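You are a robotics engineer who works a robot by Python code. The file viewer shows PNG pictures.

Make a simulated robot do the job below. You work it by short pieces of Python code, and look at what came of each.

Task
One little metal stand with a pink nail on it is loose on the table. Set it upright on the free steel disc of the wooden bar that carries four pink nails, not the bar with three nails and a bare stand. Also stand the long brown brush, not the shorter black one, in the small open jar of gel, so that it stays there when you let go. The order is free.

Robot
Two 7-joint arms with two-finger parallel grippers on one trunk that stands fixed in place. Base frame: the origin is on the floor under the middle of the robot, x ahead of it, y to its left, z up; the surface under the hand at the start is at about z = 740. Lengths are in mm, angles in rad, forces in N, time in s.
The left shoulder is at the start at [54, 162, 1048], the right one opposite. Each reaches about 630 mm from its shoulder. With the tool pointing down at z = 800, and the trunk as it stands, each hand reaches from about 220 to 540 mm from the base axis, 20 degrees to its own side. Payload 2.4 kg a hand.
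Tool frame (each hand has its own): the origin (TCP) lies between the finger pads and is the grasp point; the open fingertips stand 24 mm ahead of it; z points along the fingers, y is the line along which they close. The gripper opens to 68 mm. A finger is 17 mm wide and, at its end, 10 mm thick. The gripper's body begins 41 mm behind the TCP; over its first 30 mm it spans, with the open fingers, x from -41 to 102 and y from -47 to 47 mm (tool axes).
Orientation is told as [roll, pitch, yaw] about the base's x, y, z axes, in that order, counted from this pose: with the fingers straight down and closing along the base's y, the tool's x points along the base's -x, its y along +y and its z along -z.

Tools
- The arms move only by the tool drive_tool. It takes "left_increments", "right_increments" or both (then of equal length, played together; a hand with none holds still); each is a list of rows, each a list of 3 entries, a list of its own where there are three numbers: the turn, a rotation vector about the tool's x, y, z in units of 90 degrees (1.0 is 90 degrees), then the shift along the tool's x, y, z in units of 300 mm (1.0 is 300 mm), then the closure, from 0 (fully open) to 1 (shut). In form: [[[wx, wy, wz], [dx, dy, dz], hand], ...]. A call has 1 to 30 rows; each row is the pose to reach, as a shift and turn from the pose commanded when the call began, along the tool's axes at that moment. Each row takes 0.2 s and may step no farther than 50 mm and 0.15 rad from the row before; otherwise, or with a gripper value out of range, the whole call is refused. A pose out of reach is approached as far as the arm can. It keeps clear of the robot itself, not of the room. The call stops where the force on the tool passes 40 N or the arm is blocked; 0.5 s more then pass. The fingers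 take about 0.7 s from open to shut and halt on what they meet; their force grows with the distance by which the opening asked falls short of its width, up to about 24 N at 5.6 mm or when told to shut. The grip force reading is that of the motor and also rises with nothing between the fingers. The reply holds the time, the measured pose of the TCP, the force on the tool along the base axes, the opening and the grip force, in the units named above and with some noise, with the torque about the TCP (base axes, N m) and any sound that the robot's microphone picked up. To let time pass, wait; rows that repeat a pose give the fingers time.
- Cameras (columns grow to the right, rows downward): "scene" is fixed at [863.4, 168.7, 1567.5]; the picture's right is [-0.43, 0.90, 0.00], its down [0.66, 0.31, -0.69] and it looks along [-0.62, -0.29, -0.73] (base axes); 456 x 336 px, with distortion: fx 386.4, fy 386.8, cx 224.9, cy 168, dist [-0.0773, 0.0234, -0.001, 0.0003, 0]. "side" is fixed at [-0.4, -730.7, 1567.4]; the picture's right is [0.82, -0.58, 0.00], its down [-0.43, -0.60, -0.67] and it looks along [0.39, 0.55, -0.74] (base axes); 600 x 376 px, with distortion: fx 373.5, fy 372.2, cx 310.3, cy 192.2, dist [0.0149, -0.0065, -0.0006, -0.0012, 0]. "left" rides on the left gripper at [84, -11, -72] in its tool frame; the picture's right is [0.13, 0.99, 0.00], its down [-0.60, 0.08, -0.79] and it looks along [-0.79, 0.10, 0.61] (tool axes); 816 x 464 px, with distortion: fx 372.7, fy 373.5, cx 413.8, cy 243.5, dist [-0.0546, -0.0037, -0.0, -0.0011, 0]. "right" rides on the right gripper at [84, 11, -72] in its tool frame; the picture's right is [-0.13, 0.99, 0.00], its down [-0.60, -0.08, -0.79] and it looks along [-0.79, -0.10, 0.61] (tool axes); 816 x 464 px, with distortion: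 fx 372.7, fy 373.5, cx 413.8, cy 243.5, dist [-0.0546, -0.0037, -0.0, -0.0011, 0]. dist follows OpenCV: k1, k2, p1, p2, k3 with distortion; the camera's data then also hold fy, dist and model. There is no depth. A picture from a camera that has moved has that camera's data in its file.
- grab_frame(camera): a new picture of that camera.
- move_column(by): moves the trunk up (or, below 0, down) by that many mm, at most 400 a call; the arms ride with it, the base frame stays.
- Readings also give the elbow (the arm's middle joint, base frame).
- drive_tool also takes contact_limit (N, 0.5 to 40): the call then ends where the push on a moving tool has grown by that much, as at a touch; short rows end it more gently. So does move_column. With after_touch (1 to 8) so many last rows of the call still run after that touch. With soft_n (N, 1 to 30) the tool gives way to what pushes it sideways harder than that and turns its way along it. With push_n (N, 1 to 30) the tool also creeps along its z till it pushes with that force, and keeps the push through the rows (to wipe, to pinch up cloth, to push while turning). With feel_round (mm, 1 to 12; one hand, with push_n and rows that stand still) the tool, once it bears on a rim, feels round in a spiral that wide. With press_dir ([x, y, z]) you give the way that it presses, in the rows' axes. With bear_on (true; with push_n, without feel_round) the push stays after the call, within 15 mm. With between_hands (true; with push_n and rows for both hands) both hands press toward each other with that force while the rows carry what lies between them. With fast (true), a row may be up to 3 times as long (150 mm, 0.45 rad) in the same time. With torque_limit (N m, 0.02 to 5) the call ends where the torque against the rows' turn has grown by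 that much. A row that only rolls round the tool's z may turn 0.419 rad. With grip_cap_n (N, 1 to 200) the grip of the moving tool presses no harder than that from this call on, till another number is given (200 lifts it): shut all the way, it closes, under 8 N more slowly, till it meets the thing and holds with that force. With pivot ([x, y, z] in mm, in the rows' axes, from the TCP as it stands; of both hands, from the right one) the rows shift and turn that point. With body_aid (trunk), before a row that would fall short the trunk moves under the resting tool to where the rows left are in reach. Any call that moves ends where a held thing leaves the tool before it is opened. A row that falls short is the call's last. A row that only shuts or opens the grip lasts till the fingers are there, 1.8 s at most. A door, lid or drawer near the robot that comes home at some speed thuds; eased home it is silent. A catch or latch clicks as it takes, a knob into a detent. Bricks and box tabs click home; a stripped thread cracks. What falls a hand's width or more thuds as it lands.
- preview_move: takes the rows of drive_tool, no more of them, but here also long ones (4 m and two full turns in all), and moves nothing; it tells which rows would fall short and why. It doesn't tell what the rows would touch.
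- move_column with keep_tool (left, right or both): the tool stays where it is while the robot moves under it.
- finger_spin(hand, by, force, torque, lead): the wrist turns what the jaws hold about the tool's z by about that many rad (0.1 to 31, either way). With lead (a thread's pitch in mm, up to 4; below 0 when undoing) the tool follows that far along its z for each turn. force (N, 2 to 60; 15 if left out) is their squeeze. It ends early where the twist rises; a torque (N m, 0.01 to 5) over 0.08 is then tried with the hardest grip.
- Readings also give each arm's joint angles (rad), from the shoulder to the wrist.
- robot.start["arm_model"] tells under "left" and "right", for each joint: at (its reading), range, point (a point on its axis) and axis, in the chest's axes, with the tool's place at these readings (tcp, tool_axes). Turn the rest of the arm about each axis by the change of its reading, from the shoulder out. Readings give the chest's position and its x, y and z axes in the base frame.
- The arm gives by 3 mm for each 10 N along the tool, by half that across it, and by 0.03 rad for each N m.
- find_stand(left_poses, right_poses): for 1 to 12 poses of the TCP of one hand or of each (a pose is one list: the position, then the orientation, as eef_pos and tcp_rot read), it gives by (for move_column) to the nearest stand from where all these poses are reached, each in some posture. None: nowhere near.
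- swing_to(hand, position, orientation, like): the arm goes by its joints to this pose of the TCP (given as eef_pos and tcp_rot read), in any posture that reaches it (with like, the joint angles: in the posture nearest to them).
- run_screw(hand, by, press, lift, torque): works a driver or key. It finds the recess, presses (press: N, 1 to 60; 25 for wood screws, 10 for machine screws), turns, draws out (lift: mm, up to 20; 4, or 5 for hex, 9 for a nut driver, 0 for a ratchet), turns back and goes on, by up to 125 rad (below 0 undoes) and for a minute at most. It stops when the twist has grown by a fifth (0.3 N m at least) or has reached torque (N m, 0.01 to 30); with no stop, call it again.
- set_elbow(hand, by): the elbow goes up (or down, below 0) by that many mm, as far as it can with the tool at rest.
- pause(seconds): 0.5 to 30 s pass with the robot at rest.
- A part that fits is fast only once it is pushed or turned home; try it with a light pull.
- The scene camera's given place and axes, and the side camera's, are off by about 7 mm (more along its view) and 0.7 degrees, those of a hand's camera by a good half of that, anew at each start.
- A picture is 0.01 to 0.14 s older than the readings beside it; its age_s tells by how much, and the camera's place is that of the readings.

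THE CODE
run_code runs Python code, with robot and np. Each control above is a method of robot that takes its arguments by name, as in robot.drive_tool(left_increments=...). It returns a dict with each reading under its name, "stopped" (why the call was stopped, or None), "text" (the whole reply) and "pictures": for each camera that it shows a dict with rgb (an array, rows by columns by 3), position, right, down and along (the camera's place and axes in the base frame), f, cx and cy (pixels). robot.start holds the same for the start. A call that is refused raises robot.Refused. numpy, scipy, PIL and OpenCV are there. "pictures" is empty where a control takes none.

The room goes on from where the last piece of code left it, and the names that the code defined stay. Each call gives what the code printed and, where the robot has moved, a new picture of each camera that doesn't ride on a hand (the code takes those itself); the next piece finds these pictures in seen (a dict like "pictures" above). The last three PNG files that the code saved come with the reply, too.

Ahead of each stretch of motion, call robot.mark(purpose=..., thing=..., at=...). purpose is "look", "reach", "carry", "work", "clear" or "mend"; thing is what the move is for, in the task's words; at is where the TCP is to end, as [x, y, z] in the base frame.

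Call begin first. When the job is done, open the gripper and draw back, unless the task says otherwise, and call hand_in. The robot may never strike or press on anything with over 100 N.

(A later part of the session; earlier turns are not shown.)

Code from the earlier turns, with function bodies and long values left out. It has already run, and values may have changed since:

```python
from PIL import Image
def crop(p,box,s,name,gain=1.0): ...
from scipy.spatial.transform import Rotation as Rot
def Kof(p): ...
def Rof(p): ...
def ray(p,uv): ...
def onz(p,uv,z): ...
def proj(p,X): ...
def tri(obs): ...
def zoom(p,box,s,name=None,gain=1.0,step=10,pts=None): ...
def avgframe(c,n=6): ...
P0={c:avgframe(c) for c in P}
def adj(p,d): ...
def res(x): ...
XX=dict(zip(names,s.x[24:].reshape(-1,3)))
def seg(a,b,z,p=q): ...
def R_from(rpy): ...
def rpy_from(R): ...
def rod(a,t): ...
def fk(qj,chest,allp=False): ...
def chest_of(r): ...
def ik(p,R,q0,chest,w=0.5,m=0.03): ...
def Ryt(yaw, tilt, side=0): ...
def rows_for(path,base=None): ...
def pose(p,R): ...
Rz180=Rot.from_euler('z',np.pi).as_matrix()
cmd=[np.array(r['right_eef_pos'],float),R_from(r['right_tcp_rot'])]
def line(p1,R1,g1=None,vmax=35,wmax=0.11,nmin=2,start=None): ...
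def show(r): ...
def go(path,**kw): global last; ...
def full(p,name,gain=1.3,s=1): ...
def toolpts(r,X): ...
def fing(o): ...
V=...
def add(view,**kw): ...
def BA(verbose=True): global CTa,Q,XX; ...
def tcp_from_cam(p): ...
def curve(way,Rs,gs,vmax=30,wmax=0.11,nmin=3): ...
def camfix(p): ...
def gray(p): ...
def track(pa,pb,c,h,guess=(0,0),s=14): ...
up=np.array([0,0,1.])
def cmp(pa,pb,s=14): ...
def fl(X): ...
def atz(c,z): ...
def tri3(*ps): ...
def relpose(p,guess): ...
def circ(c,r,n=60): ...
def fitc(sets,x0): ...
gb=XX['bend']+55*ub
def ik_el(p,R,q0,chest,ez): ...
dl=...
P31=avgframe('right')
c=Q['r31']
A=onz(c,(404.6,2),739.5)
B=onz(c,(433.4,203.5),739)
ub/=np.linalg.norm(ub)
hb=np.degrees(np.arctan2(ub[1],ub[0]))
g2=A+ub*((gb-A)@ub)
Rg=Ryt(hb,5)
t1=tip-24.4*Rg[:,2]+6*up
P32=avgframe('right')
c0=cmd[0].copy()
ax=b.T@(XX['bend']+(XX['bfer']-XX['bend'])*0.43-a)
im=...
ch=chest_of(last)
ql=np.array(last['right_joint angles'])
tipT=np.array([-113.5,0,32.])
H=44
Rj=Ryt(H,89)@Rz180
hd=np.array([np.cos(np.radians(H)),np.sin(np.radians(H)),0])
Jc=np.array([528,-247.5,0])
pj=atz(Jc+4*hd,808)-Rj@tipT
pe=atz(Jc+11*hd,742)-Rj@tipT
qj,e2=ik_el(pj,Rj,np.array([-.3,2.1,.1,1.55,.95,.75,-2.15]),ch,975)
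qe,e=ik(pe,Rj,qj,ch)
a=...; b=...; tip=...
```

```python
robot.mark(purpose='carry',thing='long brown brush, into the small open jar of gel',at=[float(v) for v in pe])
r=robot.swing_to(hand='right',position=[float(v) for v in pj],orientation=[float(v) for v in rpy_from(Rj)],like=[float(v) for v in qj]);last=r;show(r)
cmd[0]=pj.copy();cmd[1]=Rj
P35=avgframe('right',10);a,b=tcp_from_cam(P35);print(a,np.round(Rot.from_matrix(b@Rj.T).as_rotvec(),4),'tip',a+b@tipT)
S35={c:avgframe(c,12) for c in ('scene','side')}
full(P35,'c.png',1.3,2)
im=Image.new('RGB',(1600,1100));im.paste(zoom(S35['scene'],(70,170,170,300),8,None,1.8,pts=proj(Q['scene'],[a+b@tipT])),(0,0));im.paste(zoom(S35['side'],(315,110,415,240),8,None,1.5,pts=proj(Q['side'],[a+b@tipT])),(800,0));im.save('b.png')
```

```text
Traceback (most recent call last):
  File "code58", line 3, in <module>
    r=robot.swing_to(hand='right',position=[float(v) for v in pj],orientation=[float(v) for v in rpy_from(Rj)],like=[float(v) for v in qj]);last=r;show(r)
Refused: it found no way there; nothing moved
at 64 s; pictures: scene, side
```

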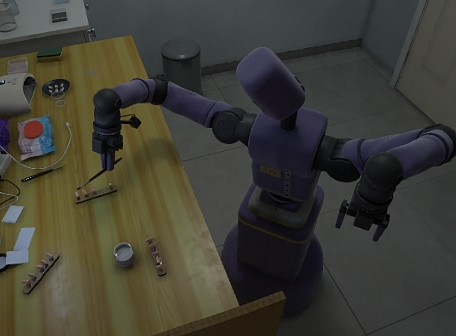

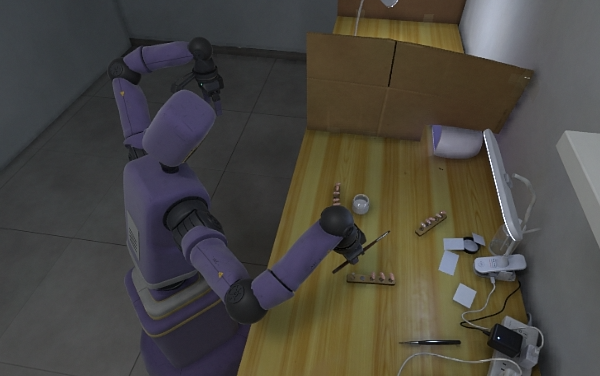

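```python
def rows_for(path,base=None):
    p0,Rc=base or cmd;out=[];prev=np.zeros(3)
    for p,R,g in path:
        rv=Rot.from_matrix(Rc.T@R).as_rotvec();n=np.linalg.norm(rv)
        if n>1e-6:
            alt=rv*(n-2*np.pi)/n
            if np.linalg.norm(alt-prev)<np.linalg.norm(rv-prev): rv=alt
        prev=rv
        out.append([list(rv/(np.pi/2)),list(Rc.T@(np.array(p)-p0)/300),float(g)])
    return out
def jpath(q1,p1,R1,n=28,straight=0.0):
    a0,b0=fk(ql,ch);a1,b1=fk(q1,ch);e0=cmd[0]-a0;e1=p1-a1
    r0=Rot.from_matrix(cmd[1]@b0.T).as_rotvec();r1=Rot.from_matrix(R1@b1.T).as_rotvec();out=[]
    for i in range(1,n+1):
        t=i/n;s=0.7*t+0.3*(3*t*t-2*t**3);a,b=fk(ql+(q1-ql)*s,ch)
        p=a+e0*(1-s)+e1*s;p=p*(1-straight)+straight*(cmd[0]+(p1-cmd[0])*s+[0,0,35*np.sin(np.pi*s)])
        out.append((p,Rot.from_rotvec(r0*(1-s)+r1*s).as_matrix()@Rot.from_matrix(b).as_matrix(),1))
    return out
path=jpath(qj,pj,Rj)
print(max(Rot.from_matrix(path[i][1]@path[i+1][1].T).magnitude() for i in range(len(path)-1)),[round(float(np.linalg.norm(x[0])),2) for x in rows_for(path)])
for st in (0,0.5,1):
    print(st,robot.preview_move(right_increments=rows_for(jpath(qj,pj,Rj,28,st)+[(pe,Rj,1)]))['text'])
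print(robot.find_stand(right_poses=[pose(pj,Rj),pose(pe,Rj)])['text'],pose(pj,Rj))
```

```text
0.16069620168893747 [0.05, 0.1, 0.16, 0.22, 0.28, 0.36, 0.43, 0.52, 0.6, 0.69, 0.78, 0.88, 0.97, 1.07, 1.17, 1.28, 1.38, 1.48, 1.58, 1.67, 1.77, 1.86, 1.94, 2.02, 2.1, 2.17, 2.24, 2.3]
0 every row is in reach
0.5 every row is in reach
1 every row is in reach
by: 0.0 [509.28689437525287, -265.5710360435974, 922.0411904062435, 1.0880185641326534e-14, 1.5533430342749535, -2.3736477827122773]
at 64 s; pictures: scene, side
```

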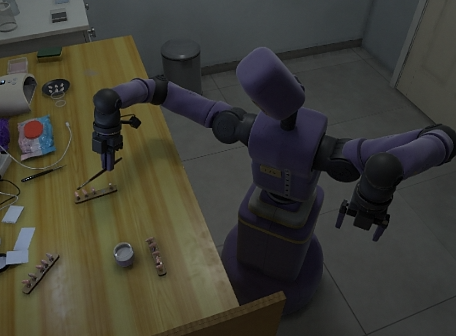

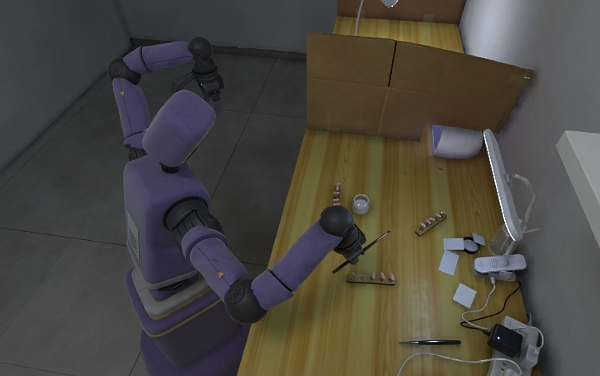

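```python
def jpath(q1,p1,R1,n=30,straight=0.0):
    a0,b0=fk(ql,ch);a1,b1=fk(q1,ch);e0=cmd[0]-a0;e1=p1-a1
    r0=Rot.from_matrix(cmd[1]@b0.T).as_rotvec();r1=Rot.from_matrix(R1@b1.T).as_rotvec();out=[]
    for i in range(1,n+1):
        t=i/n;s=0.76*t+0.24*(3*t*t-2*t**3);a,b=fk(ql+(q1-ql)*s,ch)
        p=a+e0*(1-s)+e1*s;p=p*(1-straight)+straight*(cmd[0]+(p1-cmd[0])*s+[0,0,35*np.sin(np.pi*s)])
        out.append((p,Rot.from_rotvec(r0*(1-s)+r1*s).as_matrix()@Rot.from_matrix(b).as_matrix(),1))
    return out
path=jpath(qj,pj,Rj,30,0.75)
print(max(Rot.from_matrix(path[i][1]@path[i+1][1].T).magnitude() for i in range(len(path)-1)),min((p+R@tipT)[2] for p,R,g in path),min((p+R@[56,0,17])[2] for p,R,g in path))
qq=ql;ez=[]
for p,R,g in path:
    qq,e=ik(p,R,qq,ch);ez.append(fk(qq,ch,True)[2][3][2])
print(min(ez),np.round(qq,2))
assert min(ez)>840 and 'every row' in robot.preview_move(right_increments=rows_for(path))['text']
r=go(path)
P35=avgframe('right',10);a,b=tcp_from_cam(P35);print(a,np.round(Rot.from_matrix(b@Rj.T).as_rotvec(),4),'tip',a+b@tipT)
S35={c:avgframe(c,12) for c in ('scene','side')}
full(P35,'c.png',1.3,2)
im=Image.new('RGB',(1600,1100));im.paste(zoom(S35['scene'],(70,170,170,300),8,None,1.8,pts=proj(Q['scene'],[a+b@tipT])),(0,0));im.paste(zoom(S35['side'],(315,110,415,240),8,None,1.5,pts=proj(Q['side'],[a+b@tipT])),(800,0));im.save('b.png')
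```

```text
0.14615058664736488 808.0 818.0017114660255
905.563371334741 [-0.26  1.99  0.44  1.49  0.48  0.68 -1.74]
t 71.1 stopped None
  eef_pos [508.0, -265.9, 923.0]
  tcp_rot [-0.072, 1.556, -2.443]
  force [0.1, 0.6, 0.2]
  ft_torque [0.0, 0.03, 0.02]
  opening 6.7
  grip_force 18.5
  joint angles [-0.185, 1.995, 0.351, 1.517, 0.538, 0.688, -1.778]
  elbow [162.3, -378.0, 946.0]
  chest [76.4, -1.0, 870.6]
  >> right joints allow a turn about the tool's z of: [5.061, -1.571]
  cmd [ 509.3 -265.6  922. ] [ 0.     1.553 -2.374]
[ 508.85916531 -265.12918583  922.82269348] [ 0.0029 -0.0024  0.0006] tip [ 530.70970528 -243.94049906  808.89357755]
at 71 s; pictures: scene, side, c.png, b.png
```

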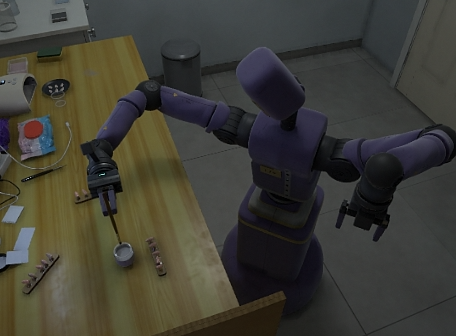

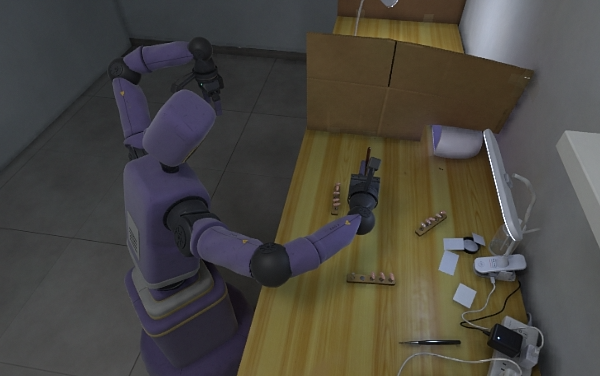

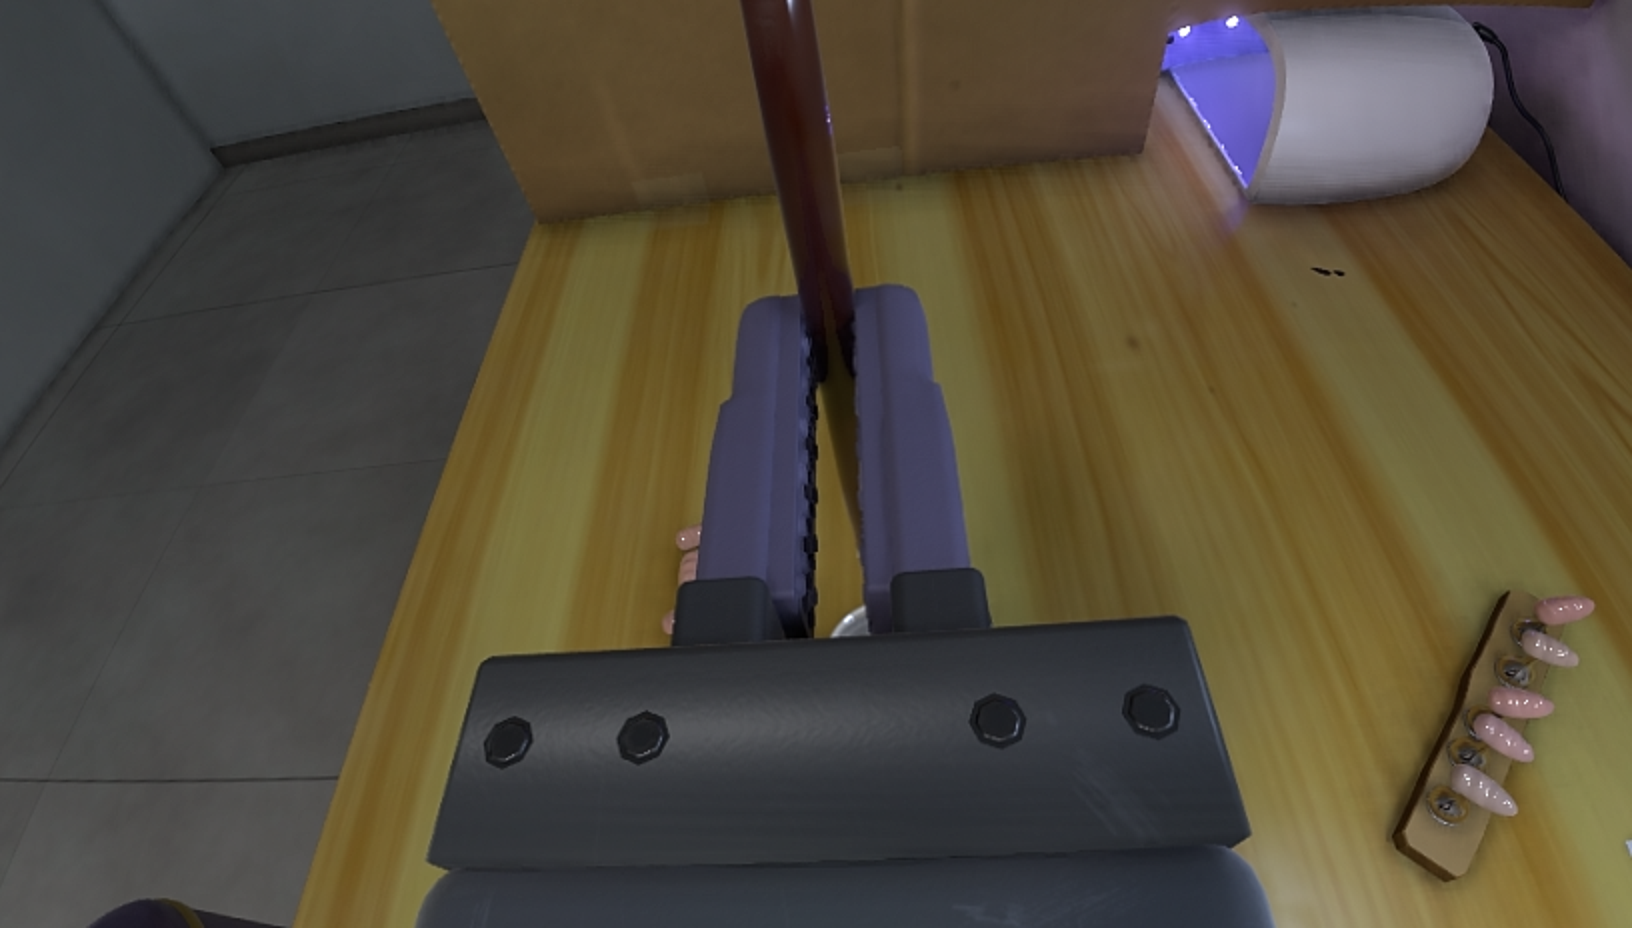

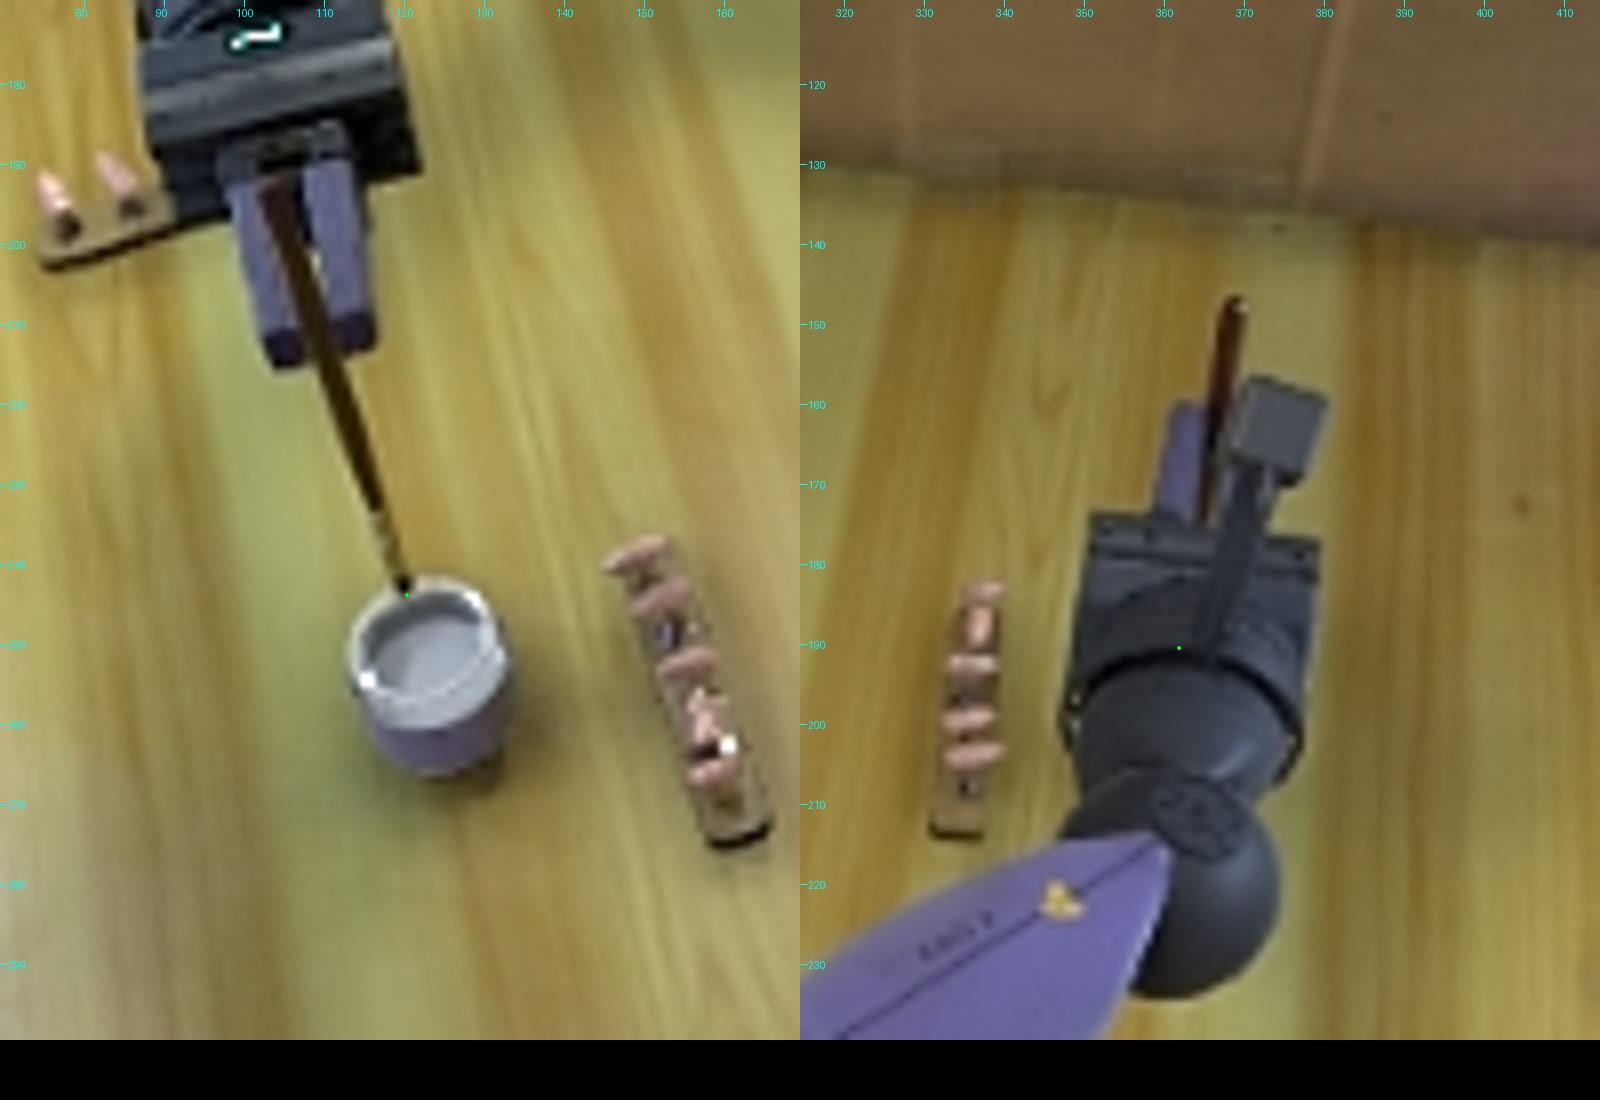

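```python
c35=camfix(P35)
rr=[np.linalg.norm(onz(c35,uv,778)[:2]-Jc[:2]) for uv in((431,302.6),(421,308.5),(415.7,317))];print('rim radius as seen',np.round(rr,1),[np.round(onz(c35,uv,778)[:2]-Jc[:2],1) for uv in((431,302.6),(415.7,317))])
assert all(17.5<x<25 for x in rr)
def tipose(a,z): return atz(Jc+a*hd,z)-Rj@tipT
path=[(tipose(a,z),Rj,1) for a,z in ((4.5,805),(5.5,798),(7,789),(8.5,780),(9.5,772),(10.3,765),(11,759),(11,754),(11,750),(11,747.5),(11,745.5),(11,744),(11,742.8),(11,741.7),(11,740.7),(11,739.8),(11,739),(11,738.2))]
print(robot.preview_move(right_increments=rows_for(path))['text'])
r=go(path,contact_limit=2.5)
cmd[1]=Rj
P36=avgframe('right',10);a,b=tcp_from_cam(P36);print(a,'tip',a+b@tipT)
S36={c:avgframe(c,12) for c in ('scene','side')}
im=Image.new('RGB',(1600,1100));im.paste(zoom(S36['scene'],(70,170,170,300),8,None,1.8,pts=proj(Q['scene'],[a+b@tipT])),(0,0));im.paste(zoom(P36,(250,60,516,340),3,None,1.8),(800,0));im.save('b.png')
```

```text
rim radius as seen [23.5 23.3 21.9] [array([10.7, 20.9]), array([-3.8, 21.5])]
every row is in reach
t 75.5 stopped stopped in row 16 (right hand): the force on the tool changed by as much as was asked; the commanded pose now lies on the row's line, as far along as the tool got
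  eef_pos [512.9, -260.4, 856.8]
  tcp_rot [-0.126, 1.558, -2.498]
  force [-0.4, -0.1, 2.1]
  ft_torque [-0.04, -0.02, 0.0]
  opening 6.7
  grip_force 19.3
  joint angles [-0.471, 1.929, 0.492, 1.546, 0.641, 0.672, -2.037]
  elbow [173.7, -380.2, 918.2]
  chest [76.2, -0.9, 870.6]
  >> right joints allow a turn about the tool's z of: [5.411, -1.222]
  >> stopped in row 16 (right hand): the force on the tool changed by as much as was asked; the commanded pose now lies on the row's line, as far along as the tool got
  cmd [ 512.9 -260.4  856.8] [-0.126  1.558 -2.498]
[ 514.0018457  -260.40993256  856.6901514 ] tip [ 535.87926691 -239.30970693  742.749777  ]
at 76 s; pictures: scene, side, b.png
```

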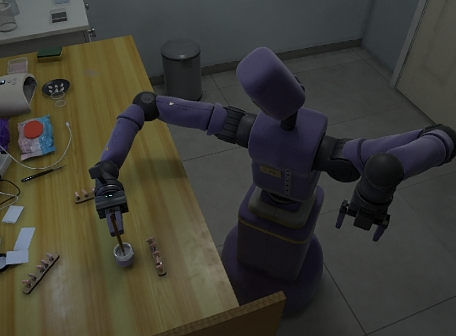

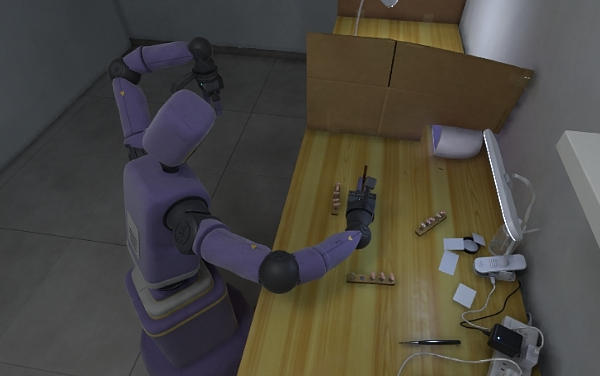

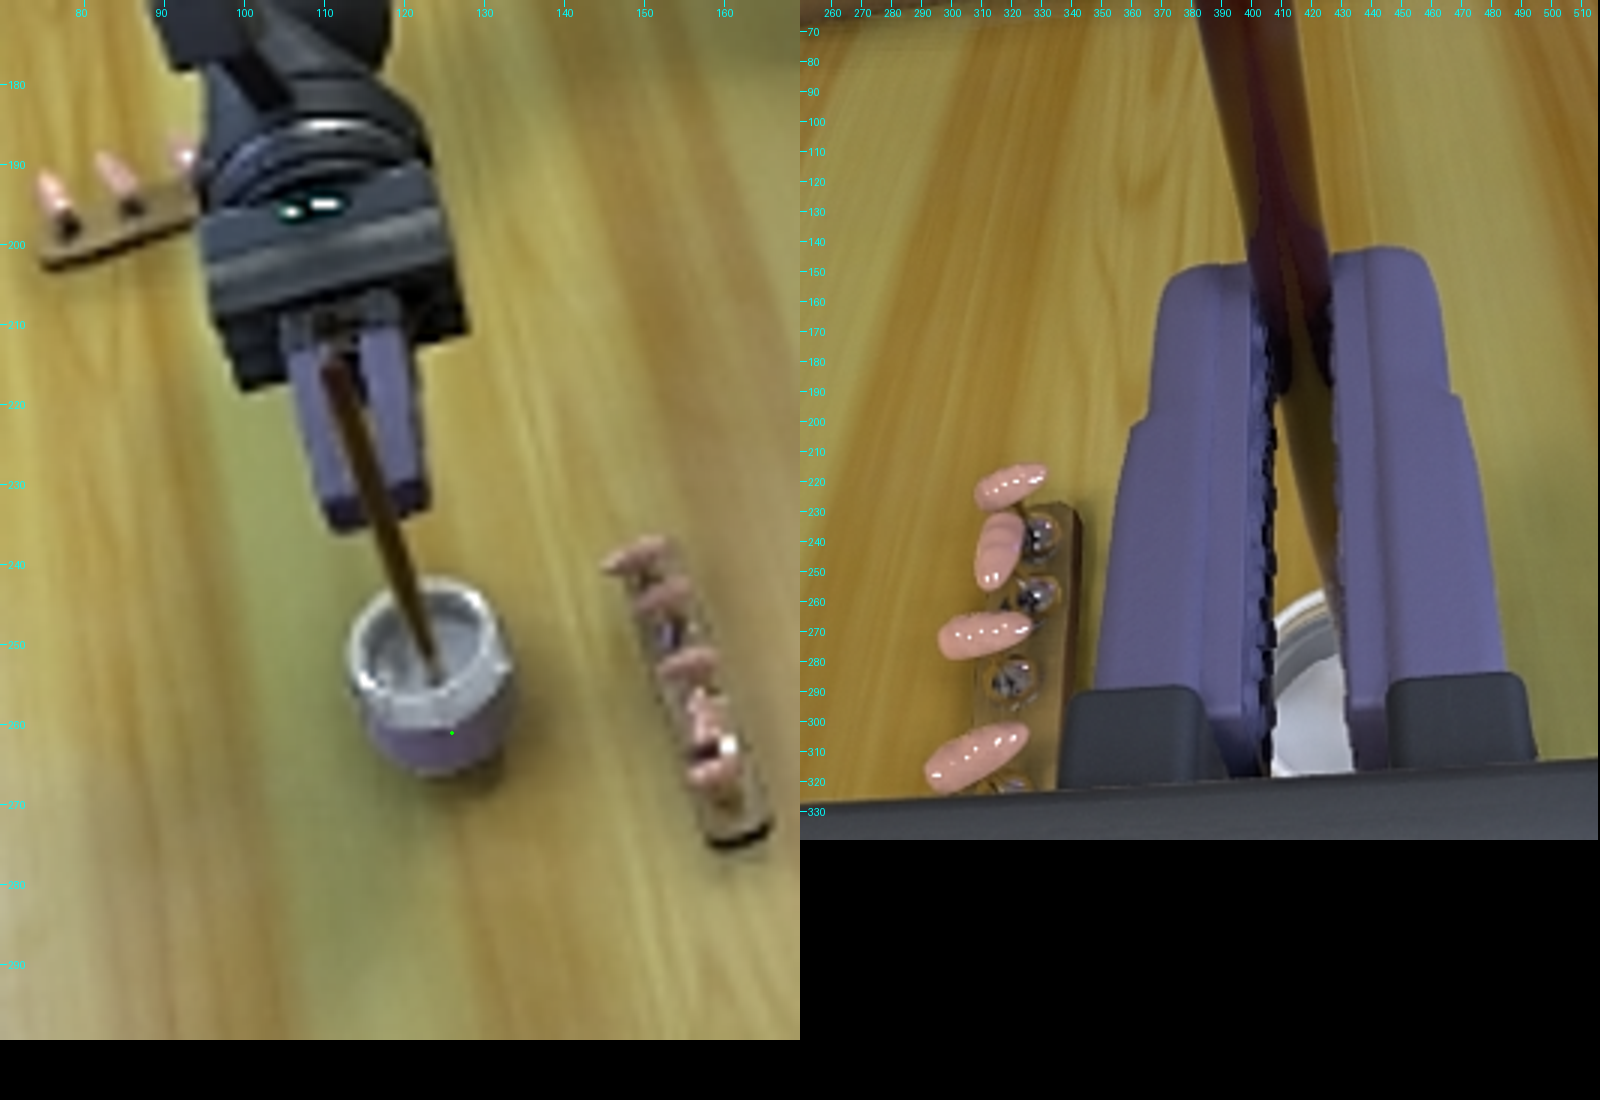

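```python
robot.mark(purpose='clear',thing='long brown brush, standing in the jar of gel',at=[float(v) for v in cmd[0]-150*hd])
c0=cmd[0].copy()
r=go([(c0+0.5*up,Rj,1-15/68)]*3)
P37=avgframe('right',4);a,b=tcp_from_cam(P37);print(a)
S37={c:avgframe(c,4) for c in ('scene','side')}
def trio(P,S,name='b.png'):
    im=Image.new('RGB',(2000,900));im.paste(zoom(S['scene'],(70,150,170,300),6,None,1.8),(0,0));im.paste(zoom(S['side'],(315,130,415,280),6,None,1.5),(600,0));im.paste(zoom(P,(260,40,526,340),3,None,1.8),(1200,0));im.save(name)
trio(P37,S37)
```

```text
t 76.5 stopped None
  eef_pos [511.3, -259.4, 856.7]
  tcp_rot [-0.211, 1.556, -2.584]
  force [0.4, -0.1, -0.4]
  ft_torque [0.01, 0.0, -0.01]
  opening 14.8
  grip_force 0.0
  joint angles [-0.466, 1.927, 0.49, 1.552, 0.639, 0.67, -2.035]
  elbow [173.5, -383.5, 915.0]
  chest [76.4, -1.0, 870.6]
  >> right joints allow a turn about the tool's z of: [5.411, -1.222]
  cmd [ 512.9 -260.4  857.3] [ 0.     1.553 -2.374]
[ 513.52439598 -260.32984402  856.80455978]
at 77 s; pictures: scene, side, b.png
```

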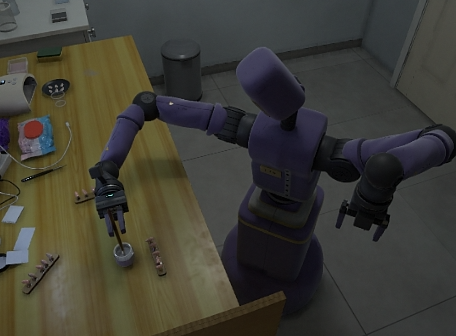

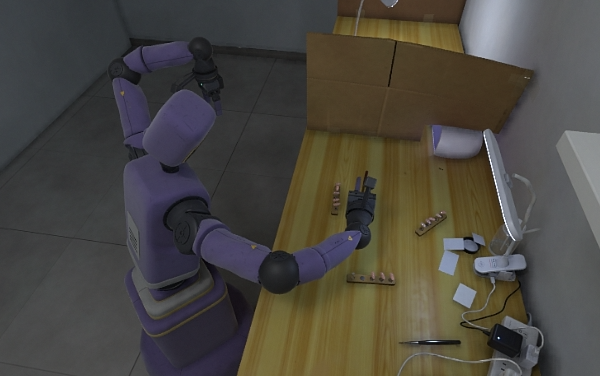

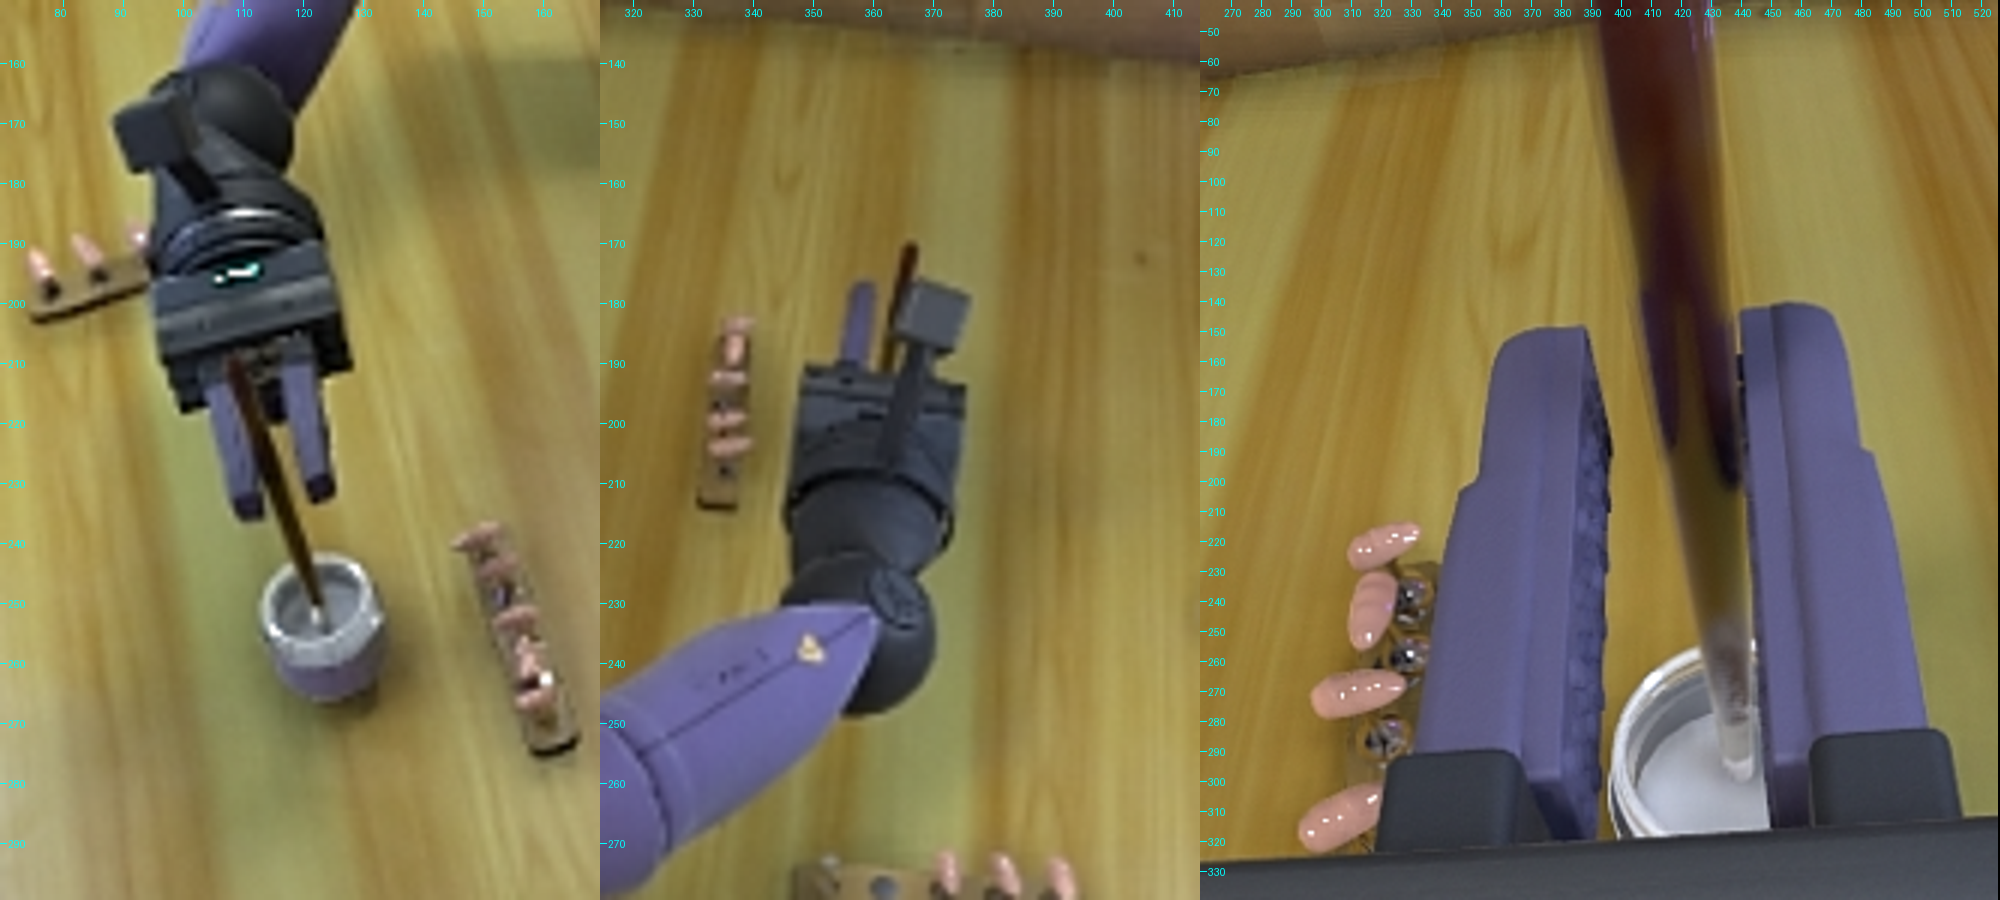

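```python
r=robot.pause(seconds=0.5);show(r)
P38=avgframe('right',1)
S38={c:avgframe(c,1) for c in ('scene','side')}
trio(P38,S38)
```

```text
t 77.6 stopped None
  eef_pos [511.3, -259.4, 856.7]
  tcp_rot [-0.21, 1.556, -2.582]
  force [-0.4, 0.6, -0.5]
  ft_torque [-0.02, -0.03, -0.01]
  opening 14.8
  grip_force 0.1
  joint angles [-0.466, 1.927, 0.49, 1.552, 0.639, 0.67, -2.035]
  elbow [173.5, -383.5, 915.0]
  chest [76.4, -1.0, 870.6]
at 78 s; pictures: scene, side, b.png
```

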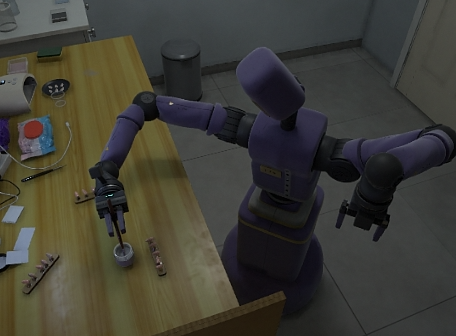

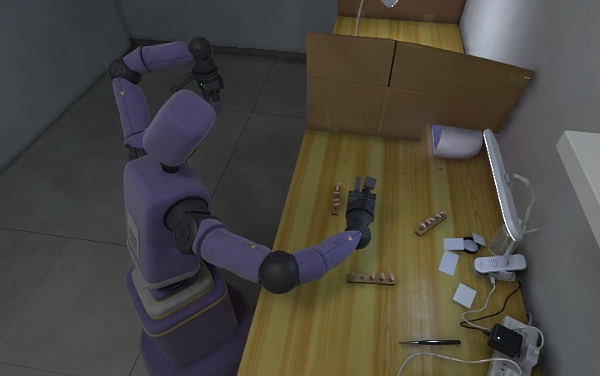

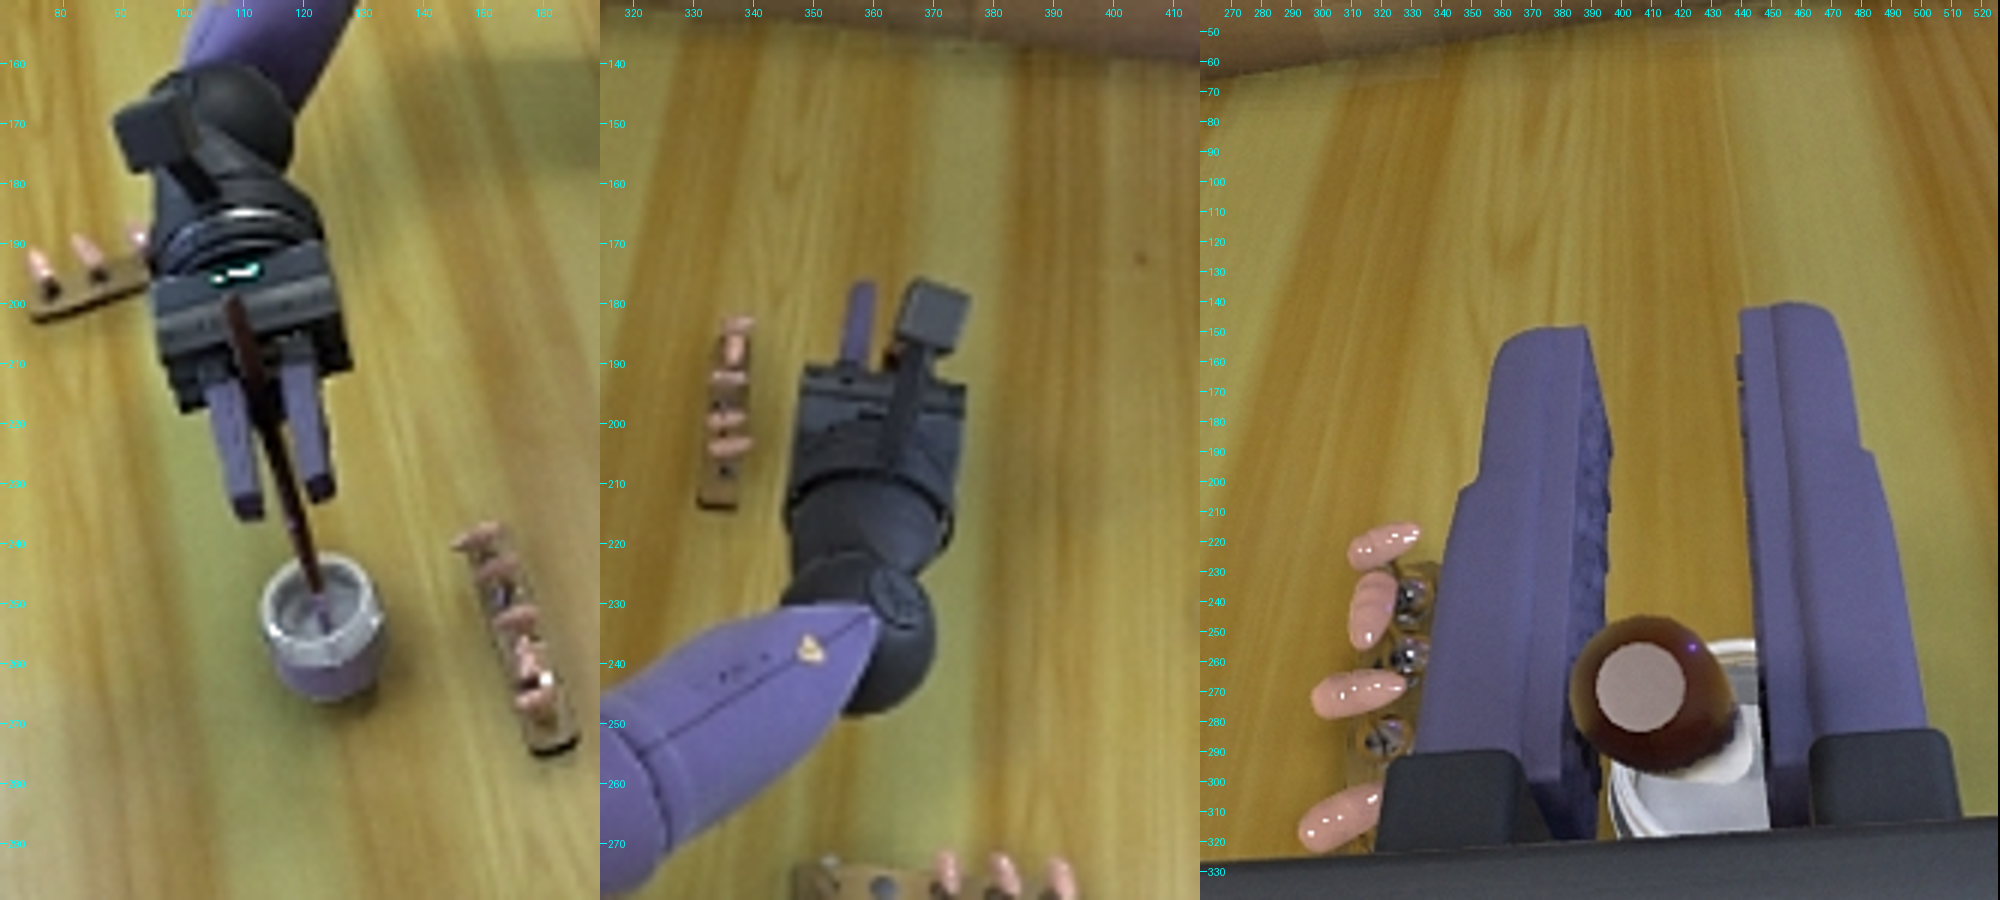

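```python
c0=cmd[0].copy()
robot.mark(purpose='work',thing='long brown brush, tip into the far corner of the jar',at=[float(v) for v in c0+8*hd])
r=go([(c0,Rj,1)],grip_cap_n=8)
P39=avgframe('right',6);S39={c:avgframe(c,10) for c in ('scene','side')}
trio(P39,S39,'a.png')
if r['right_opening']>5:
    r=go([(c0+a*hd+z*up,Rj,1) for a,z in((1,.5),(2.5,.7),(4.2,.7),(6,.7),(7.2,.5),(8,0.2))],contact_limit=3)
    P40=avgframe('right',6);S40={c:avgframe(c,10) for c in ('scene','side')}
    trio(P40,S40,'b.png')
    print('jar',track(P0['scene'],S39['scene'],(124,262),(11,6),s=4),track(P0['scene'],S40['scene'],(124,262),(11,6),s=4))
    print(tcp_from_cam(P39)[0],tcp_from_cam(P40)[0])
```

```text
t 78.9 stopped None
  eef_pos [511.5, -259.4, 857.0]
  tcp_rot [-0.45, 1.558, -2.82]
  force [1.9, -0.4, 0.8]
  ft_torque [0.05, -0.1, -0.03]
  opening 6.9
  grip_force 16.2
  joint angles [-0.468, 1.927, 0.492, 1.55, 0.641, 0.672, -2.033]
  elbow [173.3, -381.0, 914.9]
  chest [76.4, -0.9, 870.6]
  >> right joints allow a turn about the tool's z of: [5.411, -1.222]
  cmd [ 512.9 -260.4  857.3] [ 0.     1.553 -2.374]
t 80.3 stopped None
  eef_pos [518.7, -255.7, 855.9]
  tcp_rot [-0.447, 1.557, -2.816]
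  force [0.0, -0.2, -0.7]
  ft_torque [0.01, 0.01, 0.02]
  opening 6.9
  grip_force 16.5
  joint angles [-0.503, 1.955, 0.518, 1.536, 0.67, 0.667, -2.047]
  elbow [179.4, -379.6, 920.5]
  chest [76.5, -1.0, 870.6]
  >> right joints allow a turn about the tool's z of: [5.411, -1.396]
  cmd [ 518.7 -254.8  857.5] [ 0.     1.553 -2.374]
jar (array([0. , 0.2]), 0.97) (array([0.5, 2.7]), 0.94)
[ 513.27071529 -260.31044177  856.67793466] [ 519.26296568 -255.44644933  855.66682488]
at 80 s; pictures: scene, side, a.png, b.png
```

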